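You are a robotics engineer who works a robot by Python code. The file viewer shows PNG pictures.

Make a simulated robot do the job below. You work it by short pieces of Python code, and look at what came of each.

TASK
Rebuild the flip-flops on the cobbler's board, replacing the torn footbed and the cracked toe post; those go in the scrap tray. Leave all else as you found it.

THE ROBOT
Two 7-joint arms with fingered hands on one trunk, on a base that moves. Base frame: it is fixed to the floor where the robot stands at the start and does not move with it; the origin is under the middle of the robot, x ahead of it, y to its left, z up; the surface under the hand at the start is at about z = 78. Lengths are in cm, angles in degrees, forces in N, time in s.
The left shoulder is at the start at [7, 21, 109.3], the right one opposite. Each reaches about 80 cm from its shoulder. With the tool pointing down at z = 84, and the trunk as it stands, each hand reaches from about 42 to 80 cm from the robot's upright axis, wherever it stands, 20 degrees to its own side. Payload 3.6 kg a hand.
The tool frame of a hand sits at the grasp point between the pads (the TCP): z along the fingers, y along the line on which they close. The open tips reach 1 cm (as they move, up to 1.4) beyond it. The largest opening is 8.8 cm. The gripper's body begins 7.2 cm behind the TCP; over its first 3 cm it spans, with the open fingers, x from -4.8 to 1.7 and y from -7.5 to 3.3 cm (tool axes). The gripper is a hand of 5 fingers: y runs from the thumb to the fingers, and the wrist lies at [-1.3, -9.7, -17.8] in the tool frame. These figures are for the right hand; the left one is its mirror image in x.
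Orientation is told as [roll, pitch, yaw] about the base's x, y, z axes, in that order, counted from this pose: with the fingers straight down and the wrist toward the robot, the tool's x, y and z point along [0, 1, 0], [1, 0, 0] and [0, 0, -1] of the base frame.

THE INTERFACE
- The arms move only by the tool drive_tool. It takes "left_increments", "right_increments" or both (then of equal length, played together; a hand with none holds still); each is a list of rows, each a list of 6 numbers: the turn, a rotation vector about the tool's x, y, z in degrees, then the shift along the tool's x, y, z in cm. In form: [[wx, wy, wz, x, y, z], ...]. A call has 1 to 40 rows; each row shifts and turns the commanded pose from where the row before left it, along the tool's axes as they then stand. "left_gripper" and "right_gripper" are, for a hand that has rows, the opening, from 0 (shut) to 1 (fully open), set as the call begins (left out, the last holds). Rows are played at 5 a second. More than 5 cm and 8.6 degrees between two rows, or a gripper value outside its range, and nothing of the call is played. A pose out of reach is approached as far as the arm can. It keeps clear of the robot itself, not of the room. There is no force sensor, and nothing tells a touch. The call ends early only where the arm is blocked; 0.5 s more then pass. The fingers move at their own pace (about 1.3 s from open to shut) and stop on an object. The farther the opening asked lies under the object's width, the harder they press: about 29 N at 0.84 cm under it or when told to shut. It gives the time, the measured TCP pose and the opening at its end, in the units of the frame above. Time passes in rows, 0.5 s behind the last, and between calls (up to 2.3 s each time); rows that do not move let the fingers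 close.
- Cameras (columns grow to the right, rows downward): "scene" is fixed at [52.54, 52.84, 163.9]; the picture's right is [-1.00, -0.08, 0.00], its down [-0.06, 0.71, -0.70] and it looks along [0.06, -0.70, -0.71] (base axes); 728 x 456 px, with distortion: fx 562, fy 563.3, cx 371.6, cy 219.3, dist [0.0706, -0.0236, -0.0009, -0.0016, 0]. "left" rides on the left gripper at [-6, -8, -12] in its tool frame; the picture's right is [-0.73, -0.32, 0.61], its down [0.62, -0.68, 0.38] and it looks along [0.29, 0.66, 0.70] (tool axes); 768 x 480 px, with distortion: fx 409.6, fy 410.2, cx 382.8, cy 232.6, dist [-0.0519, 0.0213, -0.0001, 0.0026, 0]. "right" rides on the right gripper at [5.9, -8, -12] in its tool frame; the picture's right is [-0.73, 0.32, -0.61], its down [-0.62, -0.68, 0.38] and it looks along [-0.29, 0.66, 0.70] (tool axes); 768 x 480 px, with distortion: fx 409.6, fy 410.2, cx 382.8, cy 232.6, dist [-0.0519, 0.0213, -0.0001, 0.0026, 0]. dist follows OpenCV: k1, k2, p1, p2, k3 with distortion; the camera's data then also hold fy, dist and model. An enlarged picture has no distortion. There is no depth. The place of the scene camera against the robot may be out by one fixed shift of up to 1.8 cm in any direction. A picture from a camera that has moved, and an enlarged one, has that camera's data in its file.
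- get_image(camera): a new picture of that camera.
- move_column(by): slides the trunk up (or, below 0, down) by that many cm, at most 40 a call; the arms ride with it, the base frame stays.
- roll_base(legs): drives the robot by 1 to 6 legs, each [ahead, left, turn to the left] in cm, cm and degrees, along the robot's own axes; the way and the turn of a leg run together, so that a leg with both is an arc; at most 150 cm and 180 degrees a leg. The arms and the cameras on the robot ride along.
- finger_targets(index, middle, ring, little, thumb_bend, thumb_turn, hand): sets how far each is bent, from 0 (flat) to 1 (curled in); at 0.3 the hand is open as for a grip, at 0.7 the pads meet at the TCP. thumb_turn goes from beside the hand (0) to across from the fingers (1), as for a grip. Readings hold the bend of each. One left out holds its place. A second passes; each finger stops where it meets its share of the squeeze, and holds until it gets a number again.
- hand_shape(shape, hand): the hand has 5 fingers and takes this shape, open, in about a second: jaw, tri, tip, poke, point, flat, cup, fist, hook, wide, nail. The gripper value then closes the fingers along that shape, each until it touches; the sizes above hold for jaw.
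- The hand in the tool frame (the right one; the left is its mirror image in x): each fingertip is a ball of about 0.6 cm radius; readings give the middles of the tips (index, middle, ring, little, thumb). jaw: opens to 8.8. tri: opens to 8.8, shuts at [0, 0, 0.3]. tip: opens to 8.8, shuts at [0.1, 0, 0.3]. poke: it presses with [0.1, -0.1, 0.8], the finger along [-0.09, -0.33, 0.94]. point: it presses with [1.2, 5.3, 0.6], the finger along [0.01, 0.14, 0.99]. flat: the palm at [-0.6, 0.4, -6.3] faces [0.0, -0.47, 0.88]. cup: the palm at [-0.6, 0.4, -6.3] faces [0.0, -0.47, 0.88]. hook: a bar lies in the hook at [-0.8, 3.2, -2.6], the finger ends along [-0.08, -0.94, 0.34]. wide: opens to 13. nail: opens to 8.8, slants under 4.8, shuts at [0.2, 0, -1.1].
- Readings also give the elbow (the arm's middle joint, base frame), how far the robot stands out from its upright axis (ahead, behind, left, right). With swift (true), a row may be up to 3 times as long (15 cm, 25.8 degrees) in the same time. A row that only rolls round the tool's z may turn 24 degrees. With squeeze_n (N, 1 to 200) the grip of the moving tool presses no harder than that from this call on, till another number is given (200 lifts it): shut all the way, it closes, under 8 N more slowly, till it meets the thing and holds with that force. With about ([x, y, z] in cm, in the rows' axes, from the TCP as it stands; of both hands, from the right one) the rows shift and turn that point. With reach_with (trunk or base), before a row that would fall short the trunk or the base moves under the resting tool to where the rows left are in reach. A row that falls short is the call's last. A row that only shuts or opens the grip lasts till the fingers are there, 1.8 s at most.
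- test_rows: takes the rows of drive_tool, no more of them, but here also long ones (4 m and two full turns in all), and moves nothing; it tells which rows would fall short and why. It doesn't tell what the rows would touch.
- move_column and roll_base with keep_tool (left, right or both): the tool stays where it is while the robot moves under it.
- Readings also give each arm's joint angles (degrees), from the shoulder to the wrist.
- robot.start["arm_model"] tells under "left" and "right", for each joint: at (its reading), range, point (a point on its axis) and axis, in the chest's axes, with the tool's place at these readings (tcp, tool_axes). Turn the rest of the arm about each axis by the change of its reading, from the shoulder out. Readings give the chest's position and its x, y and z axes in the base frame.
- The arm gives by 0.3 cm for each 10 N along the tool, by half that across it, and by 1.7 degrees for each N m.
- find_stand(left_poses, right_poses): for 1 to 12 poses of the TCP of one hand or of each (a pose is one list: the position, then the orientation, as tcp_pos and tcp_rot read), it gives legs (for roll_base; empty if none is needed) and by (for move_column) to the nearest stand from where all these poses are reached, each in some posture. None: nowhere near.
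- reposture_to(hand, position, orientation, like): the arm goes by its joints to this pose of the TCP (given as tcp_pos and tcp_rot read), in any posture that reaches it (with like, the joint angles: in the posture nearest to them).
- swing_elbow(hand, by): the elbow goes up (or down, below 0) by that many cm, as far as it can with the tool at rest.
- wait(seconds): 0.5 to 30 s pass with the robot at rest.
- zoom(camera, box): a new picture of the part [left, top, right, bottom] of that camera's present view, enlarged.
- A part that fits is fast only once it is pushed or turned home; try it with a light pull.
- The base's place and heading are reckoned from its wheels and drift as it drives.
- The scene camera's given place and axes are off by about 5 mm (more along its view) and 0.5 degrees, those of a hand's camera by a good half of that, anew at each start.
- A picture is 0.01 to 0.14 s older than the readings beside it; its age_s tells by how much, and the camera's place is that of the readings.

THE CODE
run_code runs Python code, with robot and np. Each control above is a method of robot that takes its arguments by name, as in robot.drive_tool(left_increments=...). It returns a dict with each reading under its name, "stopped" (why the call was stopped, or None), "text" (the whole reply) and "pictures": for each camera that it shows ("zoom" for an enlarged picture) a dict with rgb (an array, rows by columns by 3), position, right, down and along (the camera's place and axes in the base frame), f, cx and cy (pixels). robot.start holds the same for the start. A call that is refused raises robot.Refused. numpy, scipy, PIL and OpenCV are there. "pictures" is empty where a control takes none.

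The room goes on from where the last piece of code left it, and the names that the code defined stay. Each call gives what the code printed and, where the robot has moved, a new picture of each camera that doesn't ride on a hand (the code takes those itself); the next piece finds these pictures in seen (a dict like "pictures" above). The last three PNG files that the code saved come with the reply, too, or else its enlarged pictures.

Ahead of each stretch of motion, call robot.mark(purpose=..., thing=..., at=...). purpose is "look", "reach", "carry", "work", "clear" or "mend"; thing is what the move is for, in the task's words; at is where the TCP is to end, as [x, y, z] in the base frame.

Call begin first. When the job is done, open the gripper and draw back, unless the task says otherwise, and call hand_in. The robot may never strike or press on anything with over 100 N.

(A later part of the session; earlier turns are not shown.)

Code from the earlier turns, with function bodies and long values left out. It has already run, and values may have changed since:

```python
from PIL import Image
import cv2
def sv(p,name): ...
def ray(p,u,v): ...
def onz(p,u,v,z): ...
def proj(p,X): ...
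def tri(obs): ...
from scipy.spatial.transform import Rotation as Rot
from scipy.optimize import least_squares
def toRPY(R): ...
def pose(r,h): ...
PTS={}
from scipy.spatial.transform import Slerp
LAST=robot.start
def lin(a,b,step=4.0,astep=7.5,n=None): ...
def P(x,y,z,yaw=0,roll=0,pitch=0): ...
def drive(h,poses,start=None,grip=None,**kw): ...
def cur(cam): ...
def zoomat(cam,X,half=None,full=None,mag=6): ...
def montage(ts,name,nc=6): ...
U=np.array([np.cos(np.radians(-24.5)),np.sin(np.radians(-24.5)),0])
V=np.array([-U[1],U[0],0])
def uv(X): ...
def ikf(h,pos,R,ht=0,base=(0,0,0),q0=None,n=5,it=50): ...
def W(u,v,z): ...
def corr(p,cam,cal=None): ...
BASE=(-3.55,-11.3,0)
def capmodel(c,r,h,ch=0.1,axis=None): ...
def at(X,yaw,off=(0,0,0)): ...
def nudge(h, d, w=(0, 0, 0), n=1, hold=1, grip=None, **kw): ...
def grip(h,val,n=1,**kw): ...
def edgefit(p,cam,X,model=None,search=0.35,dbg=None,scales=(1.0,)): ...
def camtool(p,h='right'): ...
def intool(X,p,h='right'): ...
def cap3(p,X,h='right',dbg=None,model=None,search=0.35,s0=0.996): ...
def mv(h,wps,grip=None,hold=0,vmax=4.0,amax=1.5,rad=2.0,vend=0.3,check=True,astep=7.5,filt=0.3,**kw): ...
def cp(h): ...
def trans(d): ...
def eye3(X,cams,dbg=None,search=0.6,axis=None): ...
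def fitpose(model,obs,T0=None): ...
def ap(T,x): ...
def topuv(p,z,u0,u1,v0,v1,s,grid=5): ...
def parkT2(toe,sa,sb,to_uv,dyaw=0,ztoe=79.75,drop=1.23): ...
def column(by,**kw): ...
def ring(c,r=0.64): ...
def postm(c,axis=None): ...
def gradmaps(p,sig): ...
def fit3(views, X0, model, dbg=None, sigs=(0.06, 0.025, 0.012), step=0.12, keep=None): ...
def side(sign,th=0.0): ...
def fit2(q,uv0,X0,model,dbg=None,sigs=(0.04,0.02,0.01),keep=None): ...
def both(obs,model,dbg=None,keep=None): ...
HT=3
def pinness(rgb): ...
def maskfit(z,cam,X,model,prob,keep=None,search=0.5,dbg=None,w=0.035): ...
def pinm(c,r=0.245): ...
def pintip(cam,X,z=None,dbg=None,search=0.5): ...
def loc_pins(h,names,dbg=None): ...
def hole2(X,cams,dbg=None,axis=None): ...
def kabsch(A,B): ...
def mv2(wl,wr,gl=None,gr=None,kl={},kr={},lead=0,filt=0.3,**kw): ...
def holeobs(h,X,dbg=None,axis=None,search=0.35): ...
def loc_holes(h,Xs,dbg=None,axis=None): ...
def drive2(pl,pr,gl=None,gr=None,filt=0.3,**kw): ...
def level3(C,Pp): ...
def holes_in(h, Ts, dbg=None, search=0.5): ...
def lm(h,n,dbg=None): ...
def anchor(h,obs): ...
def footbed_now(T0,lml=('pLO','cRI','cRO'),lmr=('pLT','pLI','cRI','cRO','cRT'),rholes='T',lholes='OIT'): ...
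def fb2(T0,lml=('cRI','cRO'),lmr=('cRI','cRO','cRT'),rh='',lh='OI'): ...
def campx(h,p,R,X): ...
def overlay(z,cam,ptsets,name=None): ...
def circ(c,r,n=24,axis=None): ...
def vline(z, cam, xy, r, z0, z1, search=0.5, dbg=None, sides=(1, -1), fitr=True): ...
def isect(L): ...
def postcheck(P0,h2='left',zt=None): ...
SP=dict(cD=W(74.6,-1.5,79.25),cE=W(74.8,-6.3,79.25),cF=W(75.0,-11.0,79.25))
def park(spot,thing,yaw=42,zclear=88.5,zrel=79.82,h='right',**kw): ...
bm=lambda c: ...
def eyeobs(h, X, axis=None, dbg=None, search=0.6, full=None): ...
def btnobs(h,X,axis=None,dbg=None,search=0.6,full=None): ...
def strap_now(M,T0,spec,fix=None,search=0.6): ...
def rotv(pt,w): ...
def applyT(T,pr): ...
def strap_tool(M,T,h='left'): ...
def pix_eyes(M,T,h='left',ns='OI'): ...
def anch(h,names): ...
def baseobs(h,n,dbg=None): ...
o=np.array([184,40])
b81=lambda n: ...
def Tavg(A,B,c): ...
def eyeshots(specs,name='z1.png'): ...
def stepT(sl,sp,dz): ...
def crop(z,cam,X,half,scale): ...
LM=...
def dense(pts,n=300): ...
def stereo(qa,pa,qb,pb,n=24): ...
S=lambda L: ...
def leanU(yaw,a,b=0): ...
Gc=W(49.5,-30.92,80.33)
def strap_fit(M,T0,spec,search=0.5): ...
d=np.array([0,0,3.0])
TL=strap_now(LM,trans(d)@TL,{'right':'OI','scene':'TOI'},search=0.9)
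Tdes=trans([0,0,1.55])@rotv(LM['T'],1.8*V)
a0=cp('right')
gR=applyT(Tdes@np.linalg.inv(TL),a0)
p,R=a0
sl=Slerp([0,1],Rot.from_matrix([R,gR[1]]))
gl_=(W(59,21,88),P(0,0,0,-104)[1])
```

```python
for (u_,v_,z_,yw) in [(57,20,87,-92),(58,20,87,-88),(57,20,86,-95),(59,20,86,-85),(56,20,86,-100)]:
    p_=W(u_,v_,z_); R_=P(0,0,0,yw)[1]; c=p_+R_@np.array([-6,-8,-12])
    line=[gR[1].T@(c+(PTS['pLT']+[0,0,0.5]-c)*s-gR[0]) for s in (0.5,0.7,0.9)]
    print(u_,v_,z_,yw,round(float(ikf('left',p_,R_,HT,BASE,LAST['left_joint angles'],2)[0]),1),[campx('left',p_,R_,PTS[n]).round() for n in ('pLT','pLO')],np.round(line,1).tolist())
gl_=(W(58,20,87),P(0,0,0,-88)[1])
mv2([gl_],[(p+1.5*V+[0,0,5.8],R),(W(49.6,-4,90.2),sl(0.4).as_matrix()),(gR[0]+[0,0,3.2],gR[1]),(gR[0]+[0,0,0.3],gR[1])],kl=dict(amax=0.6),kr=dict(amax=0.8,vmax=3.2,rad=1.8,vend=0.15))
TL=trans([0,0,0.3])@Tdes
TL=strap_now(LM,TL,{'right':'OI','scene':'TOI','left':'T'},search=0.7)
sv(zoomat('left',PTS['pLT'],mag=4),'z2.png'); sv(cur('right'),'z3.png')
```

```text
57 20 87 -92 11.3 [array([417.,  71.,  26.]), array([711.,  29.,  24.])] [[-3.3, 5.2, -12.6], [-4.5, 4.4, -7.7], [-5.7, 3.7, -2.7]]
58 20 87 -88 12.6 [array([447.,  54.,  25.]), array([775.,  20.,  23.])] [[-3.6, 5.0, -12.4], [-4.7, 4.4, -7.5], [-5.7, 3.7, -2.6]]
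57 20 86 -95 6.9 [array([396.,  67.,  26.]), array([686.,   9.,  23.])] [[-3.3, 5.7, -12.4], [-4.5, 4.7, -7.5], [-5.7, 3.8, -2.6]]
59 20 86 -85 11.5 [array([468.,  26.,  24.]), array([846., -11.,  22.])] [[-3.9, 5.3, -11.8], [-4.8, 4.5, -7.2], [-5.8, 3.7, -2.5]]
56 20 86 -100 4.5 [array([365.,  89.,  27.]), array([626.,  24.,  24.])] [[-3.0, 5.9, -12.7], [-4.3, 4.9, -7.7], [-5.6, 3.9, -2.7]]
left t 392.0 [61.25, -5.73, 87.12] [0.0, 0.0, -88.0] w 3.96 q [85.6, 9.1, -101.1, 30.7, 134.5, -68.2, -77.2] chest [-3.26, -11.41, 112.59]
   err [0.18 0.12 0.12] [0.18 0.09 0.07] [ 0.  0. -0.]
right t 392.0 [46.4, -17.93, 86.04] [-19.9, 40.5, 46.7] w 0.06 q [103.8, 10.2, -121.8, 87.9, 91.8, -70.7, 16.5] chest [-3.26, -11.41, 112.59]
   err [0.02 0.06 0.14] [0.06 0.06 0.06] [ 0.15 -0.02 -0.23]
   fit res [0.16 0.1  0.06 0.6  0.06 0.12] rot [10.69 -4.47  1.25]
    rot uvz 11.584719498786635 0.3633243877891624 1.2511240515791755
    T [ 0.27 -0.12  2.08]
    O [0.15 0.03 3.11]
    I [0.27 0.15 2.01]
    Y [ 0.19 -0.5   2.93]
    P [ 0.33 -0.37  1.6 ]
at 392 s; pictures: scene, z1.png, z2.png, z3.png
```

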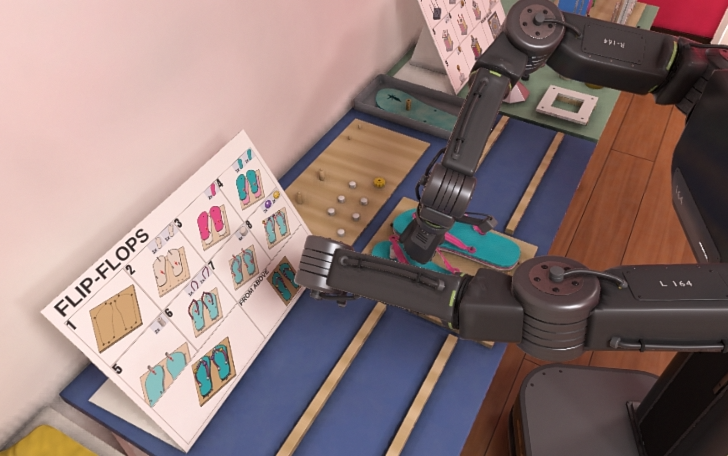

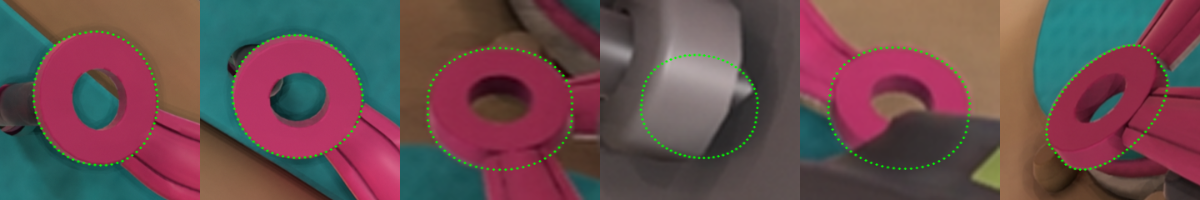

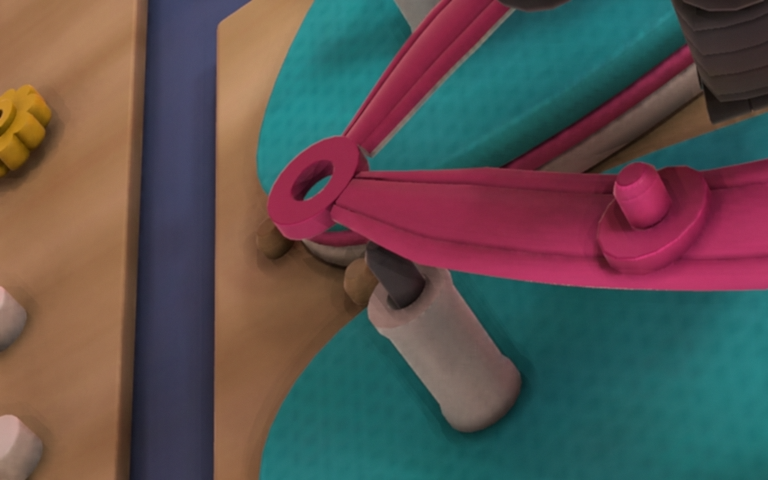

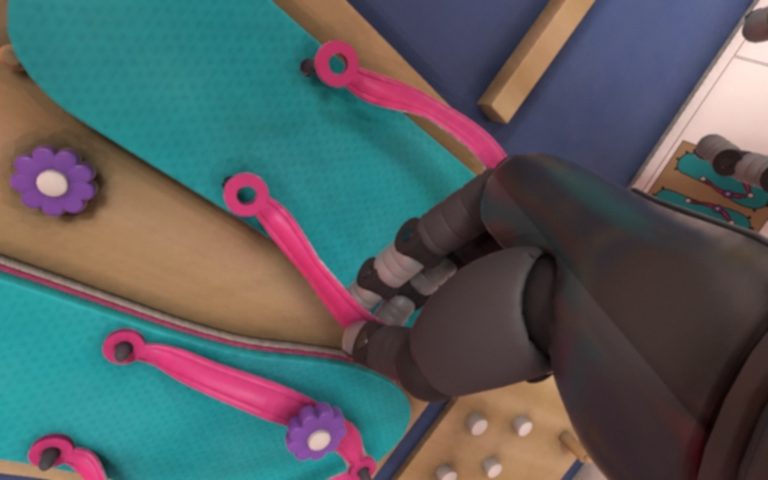

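```python
def tiles(specs,name='z1.png',ov=None):
    Zs={}; ims=[]
    for h,n,X in specs:
        z=zoomat(h,X); Zs[h,n]=z; im=z['rgb'] if ov is None else overlay(z,h,ov); t=np.ascontiguousarray(im[40:440,184:584]).copy()
        for k in range(0,400,50): cv2.line(t,(k,0),(k,6),(255,255,255),1); cv2.line(t,(0,k),(6,k),(255,255,255),1)
        ims.append(t)
    montage(ims,name,3); return Zs
ovl=[PTS[n][None] for n in ('pLO','pLI','pLT','pRI','pRT')]+[circ(b81(n),0.325) for n in ('pLO','pLI')]+[circ(np.r_[PTS['pLT'][:2],83.66],0.62)]
Z=tiles([('right','O',PTS['pLO']+[0,0,0.5]),('right','I',PTS['pLI']+[0,0,0.5]),('right','RI',PTS['pRI']),('left','T',PTS['pLT']+[0,0,0.3]),('left','Y',ap(TL,LM['Y'])),('scene','T',PTS['pLT'])],ov=ovl)
```

```text
at 392 s; pictures: z1.png
```

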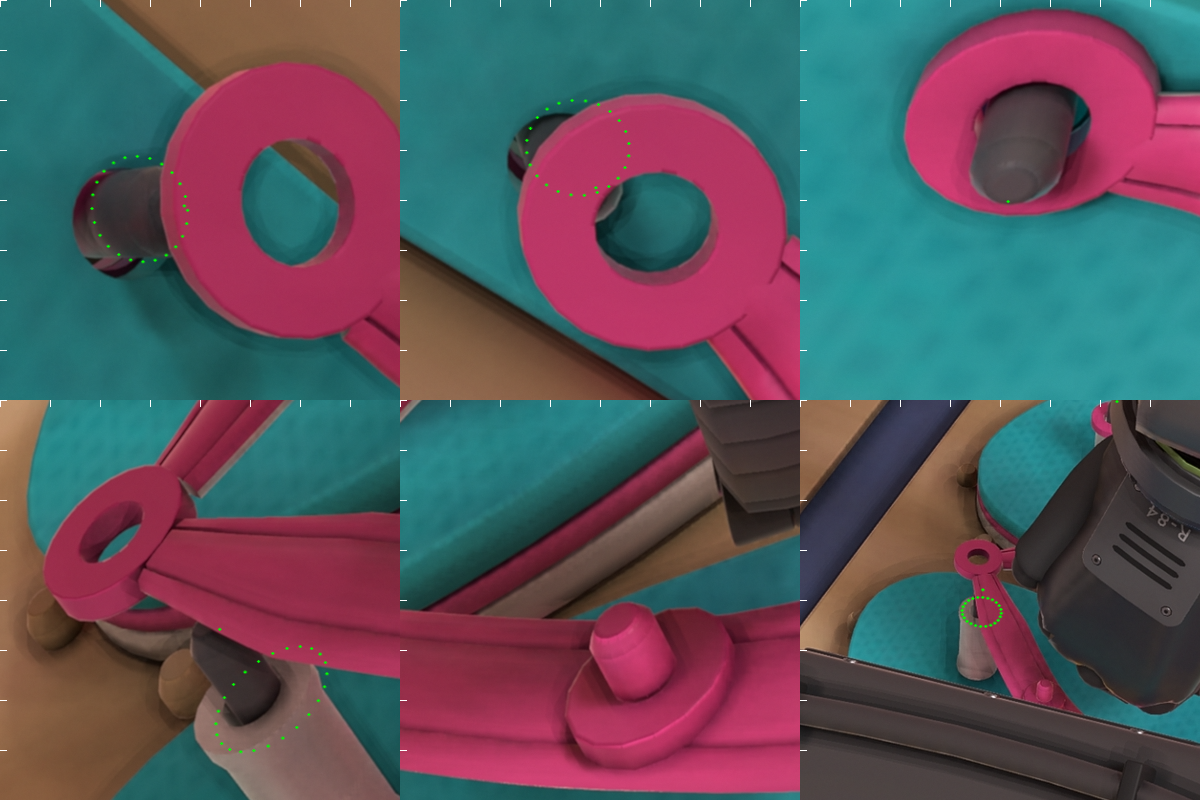

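```python
ptop=np.r_[PTS['pLT'][:2],83.66]
def shiftfix(z,cam,px,X):
    q=corr(z,cam); o_,d_=ray(q,*px); s=(X-o_)-d_*((X-o_)@d_); print('   shift',cam,s)
    def f(z2): q=corr(z2,cam); q['position']=q['position']+s; return q
    return f
fr,_=anchor('right',[(Z['right','O'],*(o+[127,216]),b81('pLO')),(Z['right','I'],*(o+[161,159]),b81('pLI')),(Z['right','RI'],*(o+[216,185]),PTS['pRI'])])
fl=shiftfix(Z['left','T'],'left',o+[256,296],ptop); fs=shiftfix(Z['scene','T'],'scene',o+[179,212],ptop)
ob=[('O',fr(Z['right','O']),*(o+[298,203])),('I',fr(Z['right','I']),*(o+[257,228])),('T',fl(Z['left','T']),*(o+[111,134])),('Y',fl(Z['left','Y']),*(o+[217,222])),('T',fs(Z['scene','T']),*(o+[177,155])),('Y',fs(Z['scene','T']),*(o+[244,285]))]
def report(M,T):
    rv=Rot.from_matrix(T[:3,:3]).as_rotvec(degrees=True); print('    rot uvz',np.round([rv@U,rv@V,rv[2]],2))
    for n in M: print('   ',n,uv(ap(T,M[n]))-uv(M[n]))
T1=fitpose(LM,ob,TL); report(LM,T1)
T1b=fitpose(LM,[b_ for b_ in ob if b_[0]!='Y'],TL); report(LM,T1b); print(LAST['right_fingertips'])
```

```text
anchor right [ 0.02  0.09  0.23 -0.04 -0.   -0.06] [0.03 0.08 0.04]
   shift left [-0.09  0.07 -0.09]
   shift scene [-0.07 -0.02  0.02]
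   fit res [0.02 0.01 0.04 0.01 0.05 0.03] rot [-0.47  0.88 -1.25]
    rot uvz [-0.79  0.6  -1.25]
    T [0.17 0.02 2.21]
    O [0.24 0.26 2.28]
    I [0.13 0.26 2.35]
    Y [0.27 0.13 2.2 ]
    P [0.13 0.14 2.29]
   fit res [0.02 0.   0.03 0.04] rot [ 7.67 -3.56  0.74]
    rot uvz [ 8.45 -0.06  0.74]
    T [ 0.19 -0.04  2.16]
    O [0.14 0.14 2.83]
    I [0.21 0.2  2.03]
    Y [ 0.14 -0.27  2.76]
    P [ 0.23 -0.21  1.79]
[[0.75, 0.48, 0.38], [-0.67, 0.6, 0.32], [-2.13, -0.41, -5.49], [-3.09, -0.4, -5.93], [0.11, -0.71, 0.15]]
at 392 s; pictures: none, as the robot has not moved
```

```python
TL=T1; Tdes=trans([0,0,1.3])@rotv(LM['T'],1.2*V); a0=cp('right'); h1=applyT(Tdes@np.linalg.inv(TL),a0)
drive('right',lin(a0,h1,n=3),start=a0); TL=Tdes
Z=tiles([('right','O',PTS['pLO']+[0,0,0.5]),('right','I',PTS['pLI']+[0,0,0.5]),('right','RI',PTS['pRI']),('left','T',PTS['pLT']+[0,0,0.0]),('left','Y',ap(TL,LM['Y'])),('scene','T',PTS['pLT'])],ov=ovl)
```

```text
right t 393.0 [46.38, -18.11, 85.12] [-19.2, 40.2, 48.7] w 0.06 q [102.9, 10.7, -122.0, 88.5, 90.6, -69.4, 15.8] chest [-3.25, -11.42, 112.59]
   err [ 0.17 -0.03  0.05] [-0.25 -0.03  0.07]
at 393 s; pictures: scene, z1.png
```

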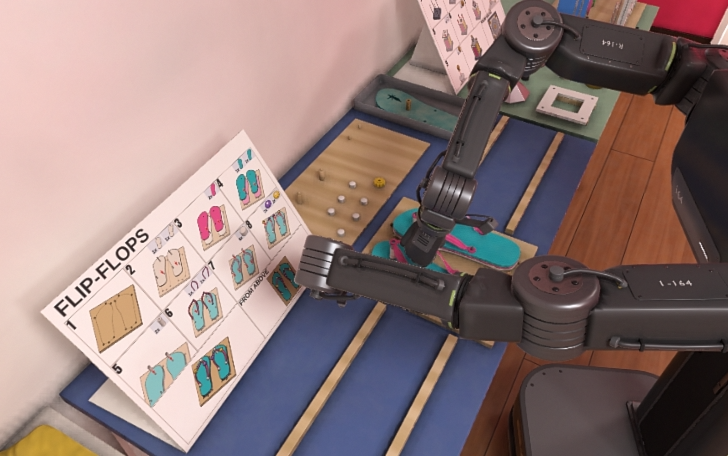

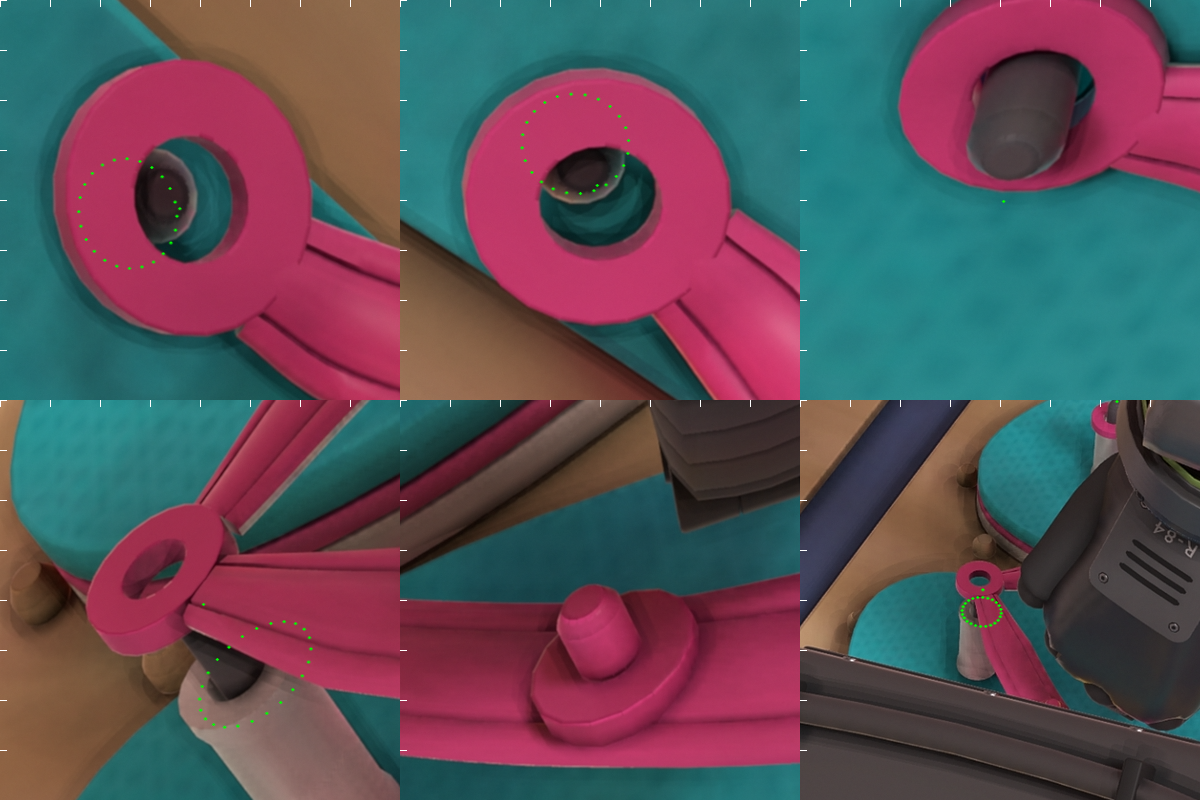

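```python
fr,_=anchor('right',[(Z['right','O'],*(o+[163,195]),PTS['pLO']),(Z['right','I'],*(o+[186,173]),PTS['pLI'])])
fl=shiftfix(Z['left','T'],'left',o+[240,271],ptop); fs=shiftfix(Z['scene','T'],'scene',o+[179,212],ptop)
ob=[('O',fr(Z['right','O']),*(o+[191,200])),('I',fr(Z['right','I']),*(o+[201,203])),('T',fl(Z['left','T']),*(o+[154,170])),('Y',fl(Z['left','Y']),*(o+[183,203])),('T',fs(Z['scene','T']),*(o+[179,176]))]
T1=fitpose(LM,ob,TL); report(LM,T1)
print(uv(tri([ob[2][1:],ob[4][1:]])[0])-uv(LM['T']))
```

```text
anchor right [ 0.07 -0.04  0.06 -0.01 -0.02 -0.03] [0.02 0.01]
   shift left [-0.08  0.07 -0.09]
   shift scene [-0.07 -0.02  0.02]
   fit res [0.03 0.01 0.04 0.   0.05] rot [ 0.58 -0.45  0.45]
    rot uvz [ 0.71 -0.17  0.45]
    T [0.06 0.02 1.3 ]
    O [ 0.04 -0.05  1.32]
    I [ 0.08 -0.04  1.25]
    Y [ 0.03 -0.03  1.34]
    P [ 0.08 -0.03  1.25]
[ 0.18 -0.24  1.07]
at 393 s; pictures: none, as the robot has not moved
```

```python
TL=T1; a0=cp('right'); Ti=np.linalg.inv(TL)
Ts=[trans(0.02*U+[0,0,1.15])@rotv(LM['T'],0.8*V+0.3*U),trans(0.02*U+[0,0,0.9])@rotv(LM['T'],1.3*V+0.3*U),trans(0.02*U+[0,0,0.65])@rotv(LM['T'],1.3*V+0.3*U),trans(0.02*U+[0,0,0.45])@rotv(LM['T'],1.0*V+0.3*U)]
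drive('right',[applyT(T@Ti,a0) for T in Ts],start=a0); TL=Ts[-1]
Z=tiles([('right','O',PTS['pLO']),('right','I',PTS['pLI']),('right','G',cp('right')[0]),('left','T',PTS['pLT']-[0,0,0.4]),('left','Y',ap(TL,LM['Y'])),('scene','T',PTS['pLT'])])
```

```text
right t 394.2 [46.29, -17.93, 84.38] [-17.5, 40.8, 49.1] w 0.05 q [101.8, 10.7, -121.8, 87.4, 91.4, -69.4, 15.0] chest [-3.23, -11.45, 112.59]
   err [0.12 0.09 0.  ] [ 0.04  0.1  -0.19]
at 394 s; pictures: scene, z1.png
```

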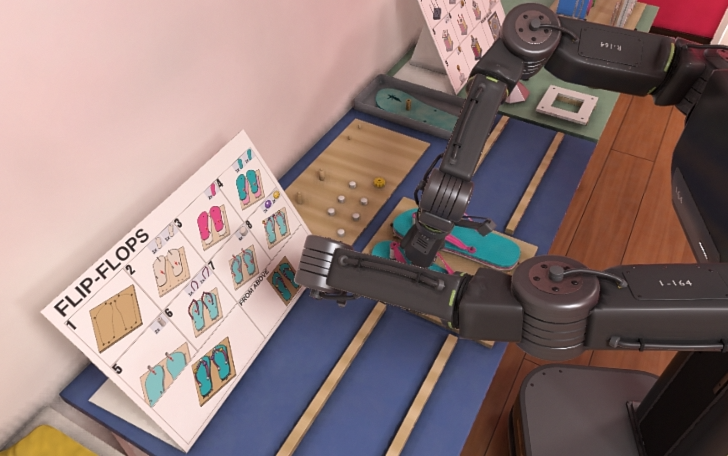

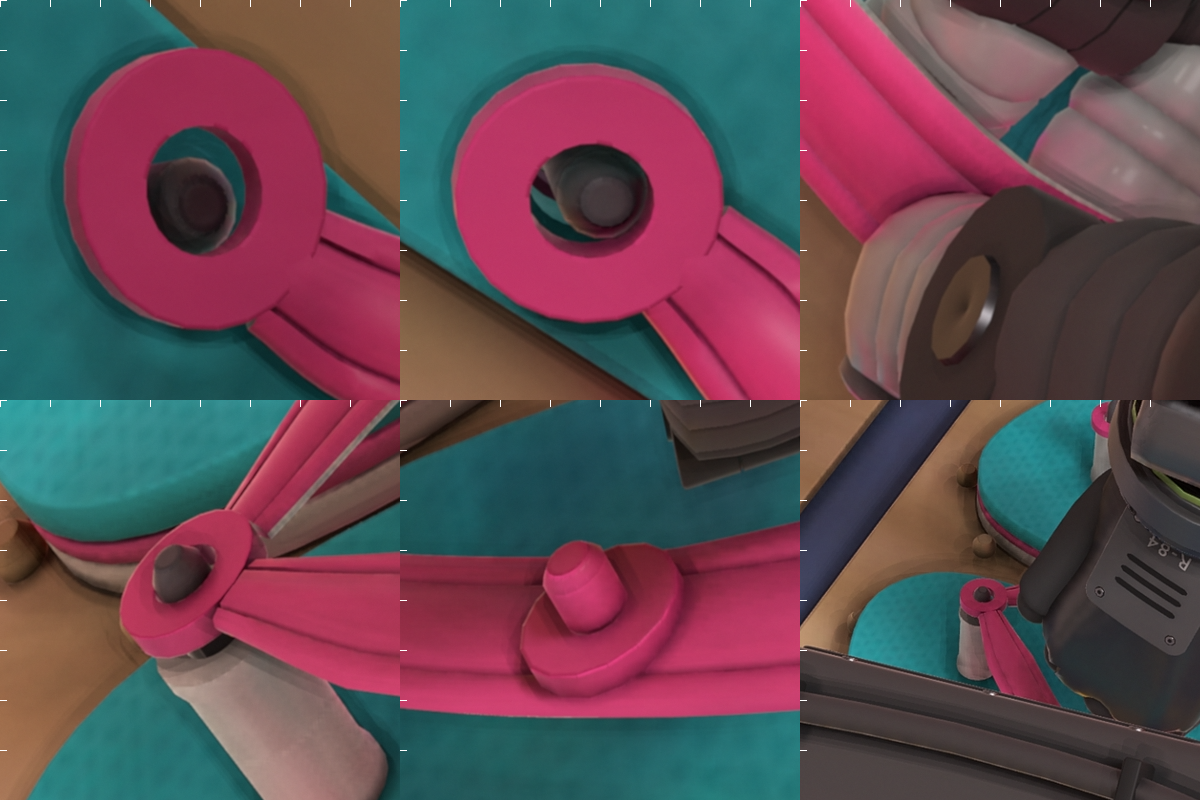

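```python
a0=cp('right'); Ti=np.linalg.inv(TL)
Ts=[trans(0.03*U+[0,0,0.25])@rotv(LM['T'],0.5*V),trans(0.03*U+[0,0,0.05])@rotv(LM['T'],0.1*V-0.3*U)]
drive('right',[applyT(T@Ti,a0) for T in Ts],start=a0); TL=np.eye(4)
robot.mark(purpose='clear',thing='strap',at=list(cp('right')[0]-cp('right')[1][:,2]*4))
grip('right',0.22,n=1)
Z=tiles([('right','O',PTS['pLO']),('right','I',PTS['pLI']),('right','G',cp('right')[0]),('left','T',PTS['pLT']-[0,0,0.4]),('left','Y',ap(TL,LM['Y'])),('scene','T',PTS['pLT'])]); sv(cur('right'),'z2.png')
```

```text
right t 394.8 [46.36, -18.12, 84.17] [-19.0, 41.1, 48.3] w 0.06 q [101.4, 9.8, -122.3, 86.9, 90.5, -69.6, 15.7] chest [-3.37, -11.55, 112.55]
   err [ 0.19 -0.09  0.28] [-0.01  0.01 -0.01]
right t 396.5 [46.28, -17.93, 83.94] [-19.1, 41.2, 48.2] w 1.82 q [101.3, 9.7, -122.4, 86.9, 90.4, -69.6, 15.9] chest [-3.21, -11.35, 112.62]
   err [0.11 0.1  0.05] [-0.14  0.02 -0.04]
   tips [[0.69, 1.53, 0.3], [-0.68, 1.49, 0.41], [-2.1, -0.55, -4.68], [-3.1, -0.7, -5.21], [0.06, -1.67, 0.32]]
at 396 s; pictures: scene, z1.png, z2.png
```

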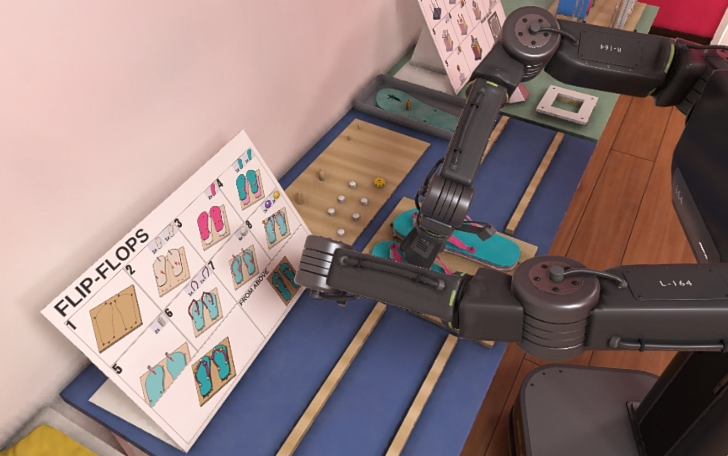

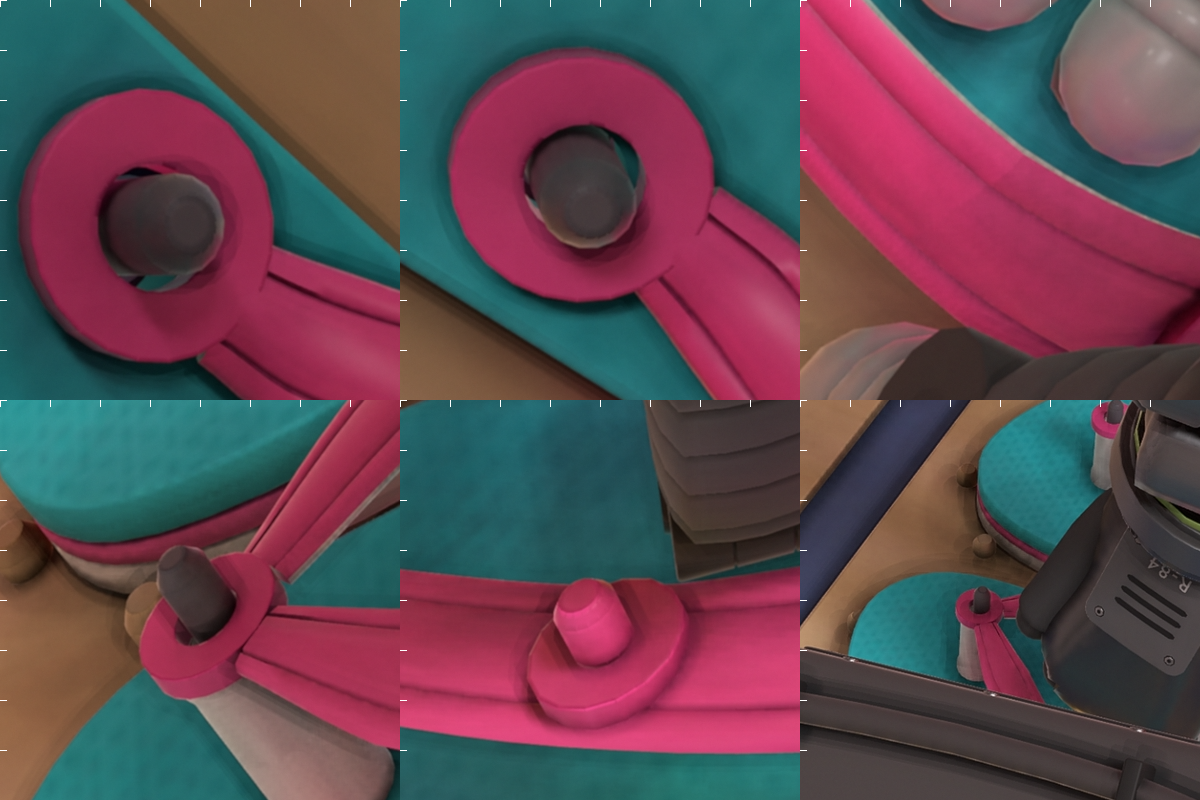

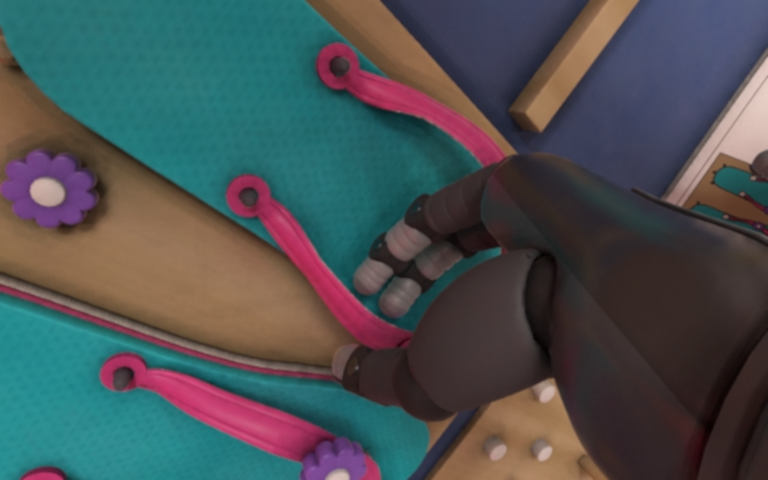

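```python
p,R=cp('right'); g=at(PTS['cA'],42,np.array([0.04,0.02,0.62])); sl=Slerp([0,1],Rot.from_matrix([R,g[1]]))
robot.mark(purpose='reach',thing='cap',at=list(g[0]))
mv('right',[(p+0.1*V+[0,0,5.5],R),(W(60,2.0,90),sl(0.7).as_matrix()),(g[0]+[0,0,6.0],g[1]),(g[0]+[0,0,0.25],g[1])],grip=0.3,rad=1.8,amax=1.0,vend=0.15)
d=[]
for n,X in (('cB',PTS['cB']),('cC',PTS['cC']),('cD',SP['cD']),('cE',SP['cE']),('cF',SP['cF'])):
    z=zoomat('scene',X); e=edgefit(z,'scene',np.r_[X[:2],79.22],dbg=d,search=0.6); print(n,onz(corr(z,'scene'),e[0],e[1],79.22),X,np.round(e[2:],2))
montage(d,'z2.png',5)
zz=zoomat('right',PTS['cA'],mag=4); print(cap3(zz,PTS['cA'],'right')); sv(zz,'z1.png'); sv(cur('left'),'z3.png')
```

```text
right t 400.0 [64.0, -26.44, 80.05] [0.1, 0.0, 41.9] w 2.36 q [79.3, 27.4, -99.7, 54.1, 105.1, -37.1, -23.1] chest [-3.25, -11.6, 112.63]
   err [-0.12 -0.05 -0.04] [ 0.07  0.07 -0.1 ]
   cam err [0.11 0.08 0.13]
cB [ 62.21 -30.48  79.22] [ 61.89 -30.91  79.13] [1.02 0.47]
cC [ 60.69 -35.69  79.22] [ 60.72 -35.77  79.12] [0.99 0.73]
cD [ 66.71 -31.88  79.22] [ 67.26 -32.3   79.25] [1.03 0.33]
cE [ 64.81 -36.4   79.22] [ 65.45 -36.75  79.25] [1.04 0.22]
cF [ 64.1  -41.78  79.22] [ 63.69 -41.11  79.25] [1.02 0.38]
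(array([ 64.28, -26.12,  79.58]), array([0.11, 0.17, 0.65]), (np.float64(413.1935032706678), np.float64(203.39760093726377), np.float64(1.0011342818248579), np.float64(0.5549004150990152)))
at 400 s; pictures: scene, z2.png, z1.png, z3.png
```

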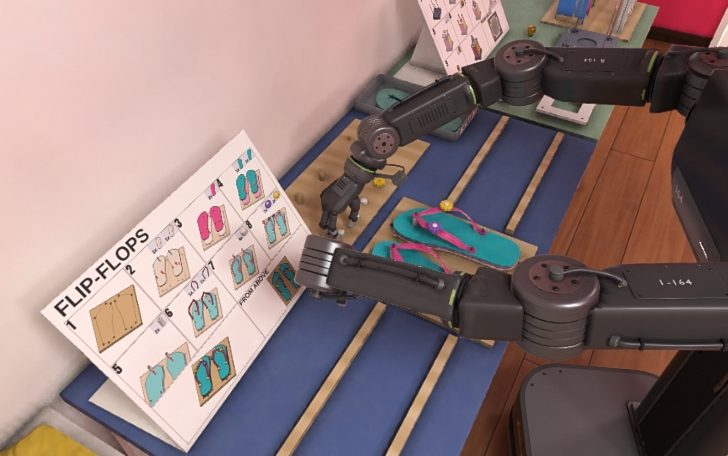

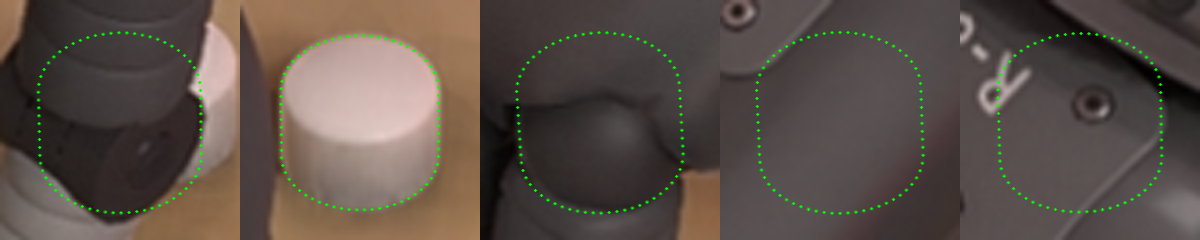

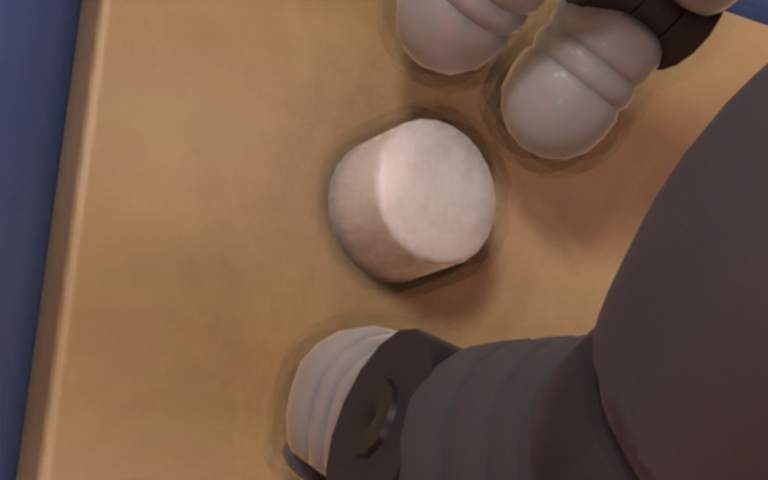

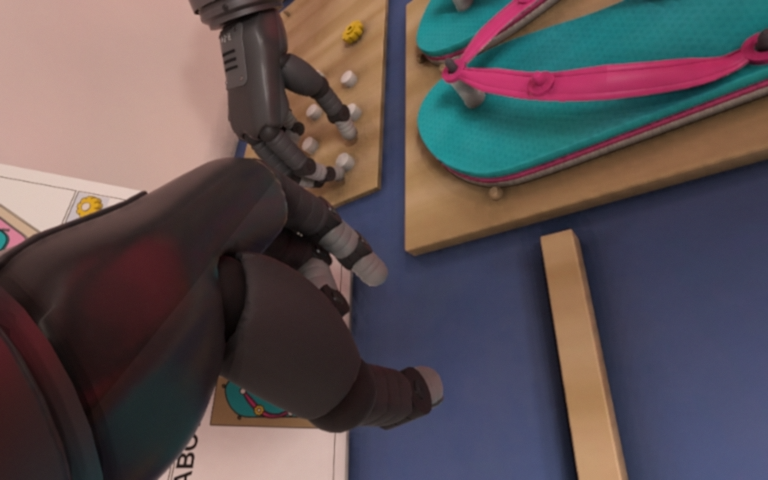

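```python
def cap_on_board(X,h='right',zc=79.22):
    zz=zoomat(h,X,mag=5); e=edgefit(zz,h,np.r_[X[:2],zc],search=0.55); q=corr(zz,h); pc,Rc=camtool(zz,h)
    zt=(pc[2]+pose(LAST,h)[0][2]+cp(h)[0][2])/3; Y=onz(q,e[0],e[1],zc+pc[2]-zt); T=intool(Y,zz,h); print('   cap in tool',T,'tcp z',round(zt,2),np.round(e[2:],3)); return T
def cap_in_hand(h='right',name=None,guess=(0.04,0.02,0.45)):
    full=cur(h); p,R=camtool(full,h); X=p+R@np.array(guess); zz=zoomat(h,X,mag=5,full=full); d=[]; Y,T,e=cap3(zz,X,h,dbg=d,search=0.3)
    if name: Image.fromarray(np.hstack([zz['rgb'],cv2.resize(d[0],(480,480))])).save(name)
    print('   cap in hand',T,np.round(e[2:],3)); return T
T=cap_on_board(PTS['cA'])
nudge('right',cp('right')[1]@(T-np.array([0.04,0.04,0.52])),n=1,hold=0)
grip('right',0,n=1,squeeze_n=9)
if LAST['right_grip_width']>1.0: grip('right',0,n=1,squeeze_n=9)
nudge('right',[0,0,1.2],n=2,hold=0); print(LAST['right_fingertips']); Tc_=cap_in_hand(name='z1.png')
```

```text
cap in tool [0.01 0.33 0.91] tcp z 80.13 [0.99 0.58]
right t 400.7 [64.33, -26.18, 79.71] [0.1, 0.0, 41.9] w 2.36 q [78.6, 26.3, -99.1, 52.2, 105.5, -37.3, -24.4] chest [-3.25, -11.6, 112.63]
   err [-0.02  0.04 -0.01] [ 0.07  0.06 -0.07]
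right t 402.3 [64.34, -26.2, 79.72] [0.0, 0.0, 41.9] w 0.56 q [78.6, 26.3, -99.2, 52.3, 105.5, -37.3, -24.3] chest [-3.25, -11.6, 112.63]
   err [-0.01  0.02  0.  ] [-0.   -0.   -0.07]
   tips [[0.87, 0.97, 0.36], [-0.78, 0.98, 0.37], [-2.07, -0.64, -5.11], [-3.03, -0.64, -5.57], [-0.01, -0.98, 0.28]]
right t 403.4 [64.35, -26.33, 80.92] [0.0, 0.0, 41.9] w 0.55 q [81.8, 27.0, -102.7, 54.2, 108.0, -36.9, -23.2] chest [-3.13, -11.46, 112.24]
   err [-0.   -0.11  0.  ] [-0.   -0.   -0.07]
[[0.87, 0.97, 0.36], [-0.78, 0.98, 0.37], [-2.04, -0.34, -5.5], [-3.11, -0.49, -5.9], [0.07, -0.88, 0.28]]
   cap in hand [-0.    0.26  0.68] [0.97 0.45]
at 403 s; pictures: scene, z1.png
```

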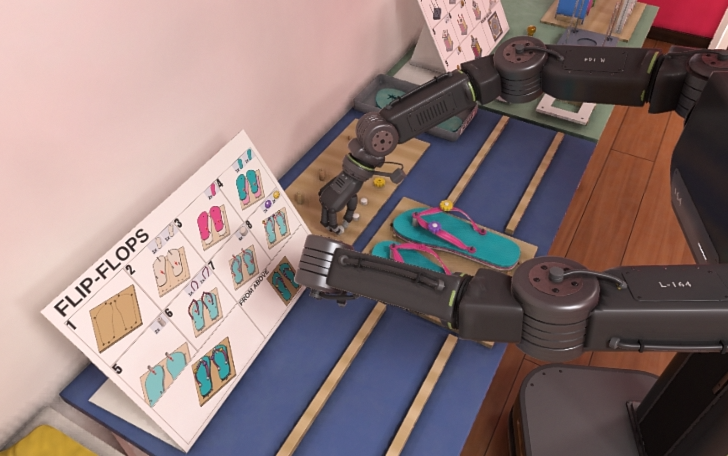

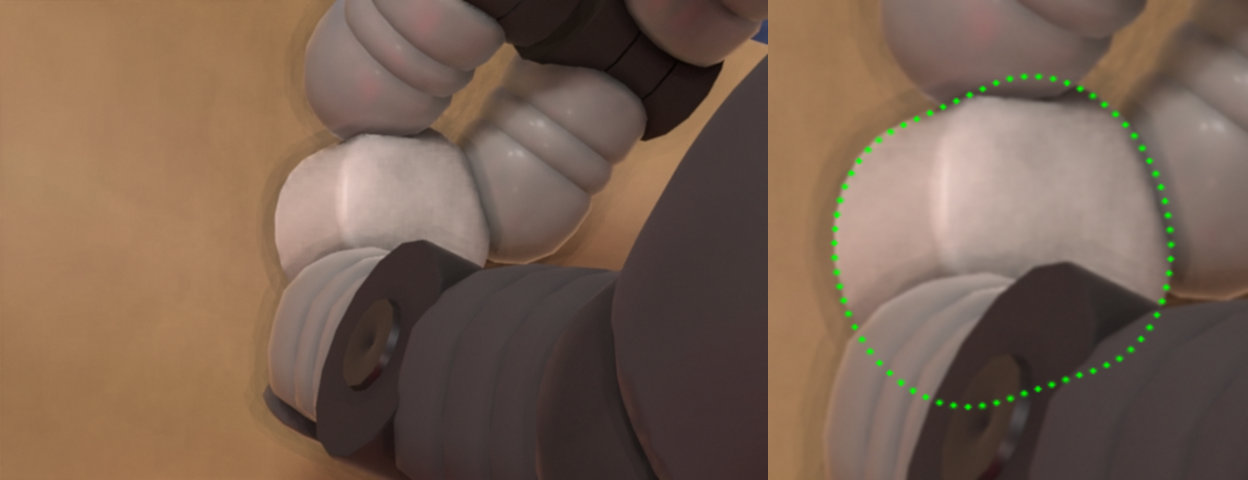

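```python
def carry_cap(pin,yaw,off=(0.06,0.14,0.97),gap=0.45,zclear=88.3,thing='cap',wl=None,**kw):
    p,R=cp('right'); g=at(PTS[pin]+[0,0,gap],yaw,np.array(off)); sl=Slerp([0,1],Rot.from_matrix([R,g[1]]))
    robot.mark(purpose='carry',thing=thing,at=list(g[0]-[0,0,gap+0.75]))
    dirn=g[0][:2]-p[:2]; L=np.linalg.norm(dirn); dirn/=L
    wps=[(np.r_[p[:2]+dirn*min(6,L*0.4),zclear],sl(0.4).as_matrix()),(np.r_[g[0][:2],max(zclear-0.3,g[0][2]+2.2)],g[1]),g]
    if wl is None: mv('right',wps,rad=1.8,amax=1.1,vend=0.15,**kw)
    else: mv2(wl,wps,kl=dict(amax=0.8),kr=dict(rad=1.8,amax=1.1,vend=0.15),**kw)
    print('   ',LAST['right_fingertips'])
carry_cap('pLT',42)
def capview(pin,h2,name='z1.png'):
    X=PTS[pin]; zc=cp('right')[0][2]-0.52; a=zoomat(h2,X+[0,0,0.3]); b=zoomat('right',X+[0,0,0.3],mag=5); return a,b
a,b=capview('pLT','left'); sv(a,'z1.png'); sv(b,'z2.png'); s=zoomat('scene',PTS['pLT']); Image.fromarray(crop(s,'scene',PTS['pLT'],80,4)).save('z3.png')
```

```text
right t 405.6 [53.29, -19.12, 86.2] [0.0, 0.0, 41.9] w 0.61 q [97.3, 35.6, -115.2, 95.9, 76.2, -34.0, 28.1] chest [-3.27, -11.48, 112.4]
   err [-0.06  0.03  0.09] [-0.   0.  -0.1]
   cam err [-0.15 -0.02 -0.01]
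    [[0.67, 1.01, 0.33], [-0.88, 1.0, 0.4], [-2.15, -0.31, -5.49], [-3.11, -0.49, -5.9], [0.03, -0.85, 0.36]]
at 406 s; pictures: scene, z1.png, z2.png, z3.png
```

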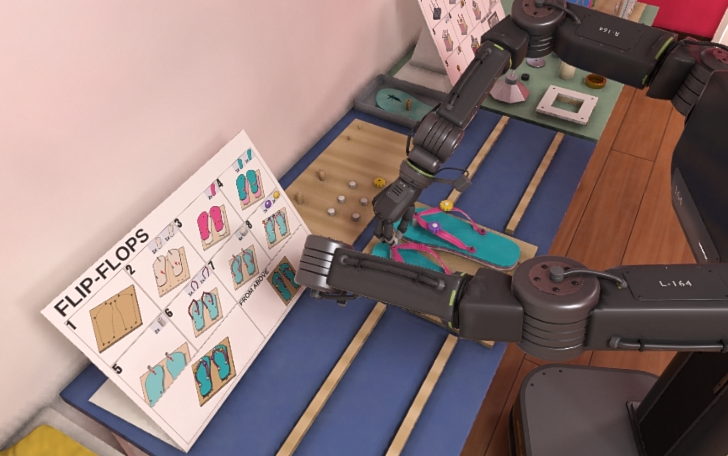

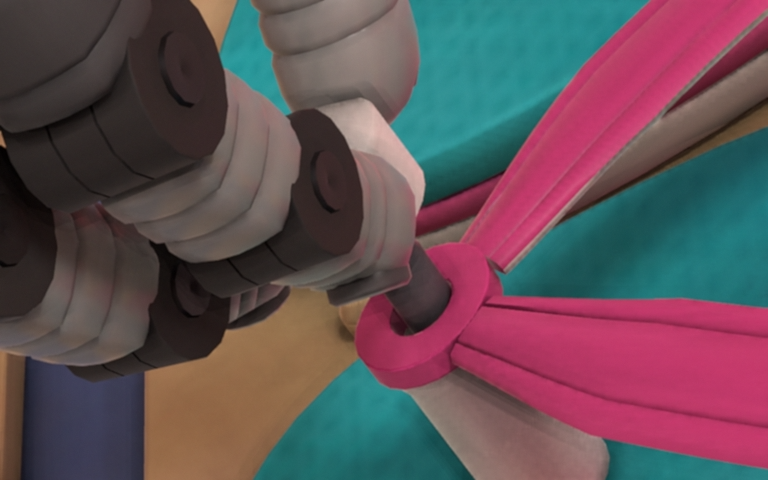

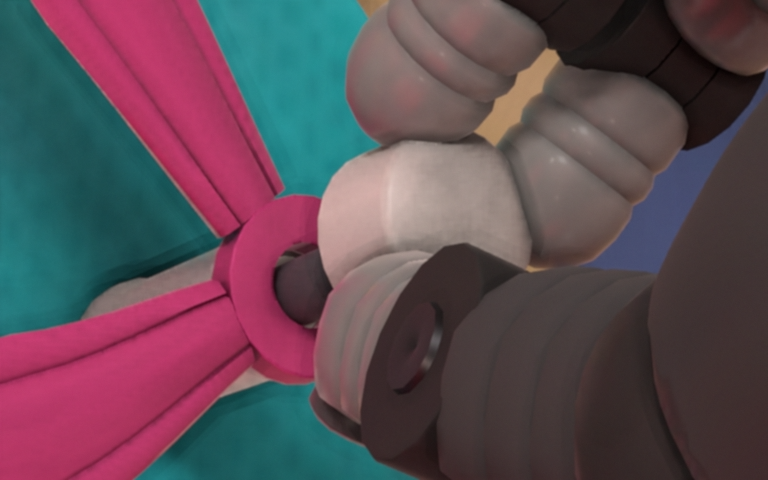

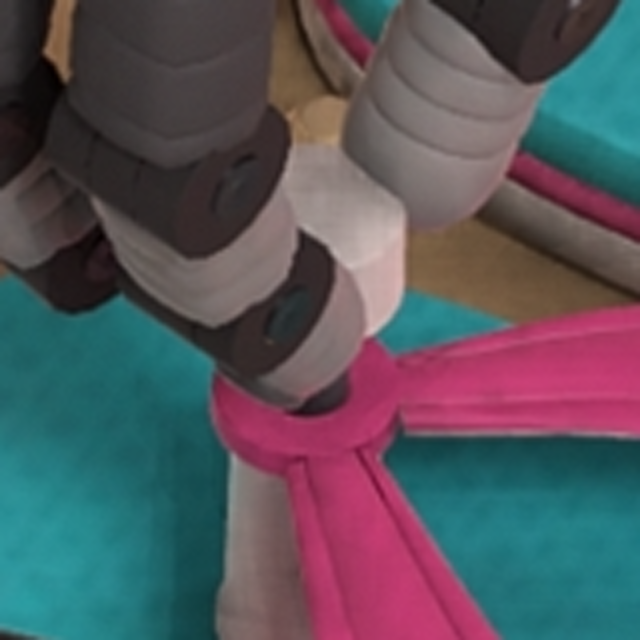

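```python
def sd_hull(q,pts3,px):
    H=cv2.convexHull(proj(q,pts3).astype(np.float32)); return np.array([cv2.pointPolygonTest(H,(float(x),float(y)),True) for x,y in px])
def silfit(views,X0,model=lambda c:capmodel(c,0.72,0.9,0.07),zprior=0.15):
    def res(x):
        r=[sd_hull(q,model(x),px)/(q['f']/((x-q['position'])@q['along']))/0.03 for q,px in views]
        return np.r_[np.concatenate(r),(x[2]-X0[2])/zprior]
    s=least_squares(res,np.array(X0,float),diff_step=1e-4,loss='soft_l1'); print('   silfit res',np.round(s.fun*0.03,2)); return s.x
pe=np.r_[PTS['pLT'][:2],83.95]; c_s=proj(corr(s,'scene'),PTS['pLT'])[0]; SC=lambda L:[c_s+(np.array(x)-319.5)/4 for x in L]
qa=shiftfix(a,'left',(423,305),pe)(a); qb=shiftfix(b,'right',(303,288),pe)(b); qs=shiftfix(s,'scene',SC([(318,388)])[0],pe)(s)
X=silfit([(qb,[(319,220),(322,250),(331,283),(328,185),(345,162),(380,146),(522,200),(531,250)]),(qa,[(424,180),(420,205),(400,137)]),(qs,SC([(405,215),(405,280),(385,320)]))],np.r_[pe[:2],85.63])
print(X,X-PTS['pLT'])
def drawq(z,q,ptsets):
    im=np.ascontiguousarray(z['rgb'].copy())
    for pts in ptsets:
        for t in proj(q,pts): cv2.circle(im,(int(t[0]*16),int(t[1]*16)),14,(0,255,0),-1,cv2.LINE_AA,4)
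    return im
sets=[capmodel(X,0.72,0.9,0.07)[::2],circ(pe,0.265),circ(pe,0.76)]
Image.fromarray(np.hstack([drawq(a,qa,sets)[40:440,184:584],drawq(b,qb,sets)[40:440,184:584]])).save('z1.png')
```

```text
shift left [-0.03  0.09 -0.12]
   shift right [0.12 0.11 0.09]
   shift scene [ 0.02 -0.03  0.03]
   silfit res [ 0.01  0.02  0.01  0.   -0.01  0.01  0.05  0.01 -0.03  0.   -0.06  0.03  0.    0.06  0.01]
[ 53.5  -18.93  85.66] [0.08 0.07 0.97]
at 406 s; pictures: z1.png
```

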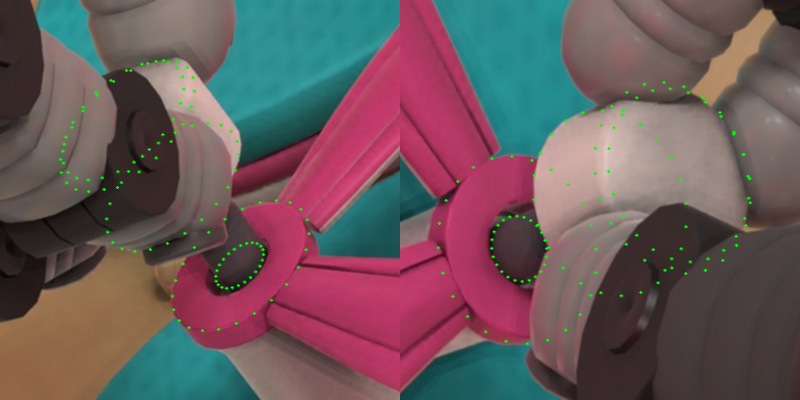

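```python
pc,Rc=camtool(b,'right'); pc=pc+(qb['position']-corr(b,'right')['position']); print('cap in tool',Rc.T@(X-pc))
p,R=cp('right'); robot.mark(purpose='work',thing='cap',at=list(p+[0,0,-1.35]))
drive('right',[(p+np.array([-0.08,-0.07,-dz]),R) for dz in (0.25,0.5,0.7,0.9,1.1,1.3)],start=(p,R)); print(LAST['right_fingertips'])
a=zoomat('left',PTS['pLT']); b=zoomat('right',PTS['pLT'],mag=5); s=zoomat('scene',PTS['pLT'])
sv(a,'z1.png'); sv(b,'z2.png'); Image.fromarray(crop(s,'scene',PTS['pLT'],80,4)).save('z3.png')
```

```text
cap in tool [-0.02  0.21  0.53]
right t 407.3 [53.27, -19.3, 84.85] [0.0, 0.0, 41.9] w 0.6 q [96.8, 35.0, -116.9, 95.3, 75.0, -32.1, 29.2] chest [-3.29, -11.48, 112.36]
   err [ 0.03 -0.09  0.03] [-0.01 -0.   -0.08]
[[0.67, 1.01, 0.33], [-0.88, 1.0, 0.4], [-2.15, -0.31, -5.49], [-3.11, -0.49, -5.9], [-0.04, -0.86, 0.19]]
at 407 s; pictures: scene, z1.png, z2.png, z3.png
```

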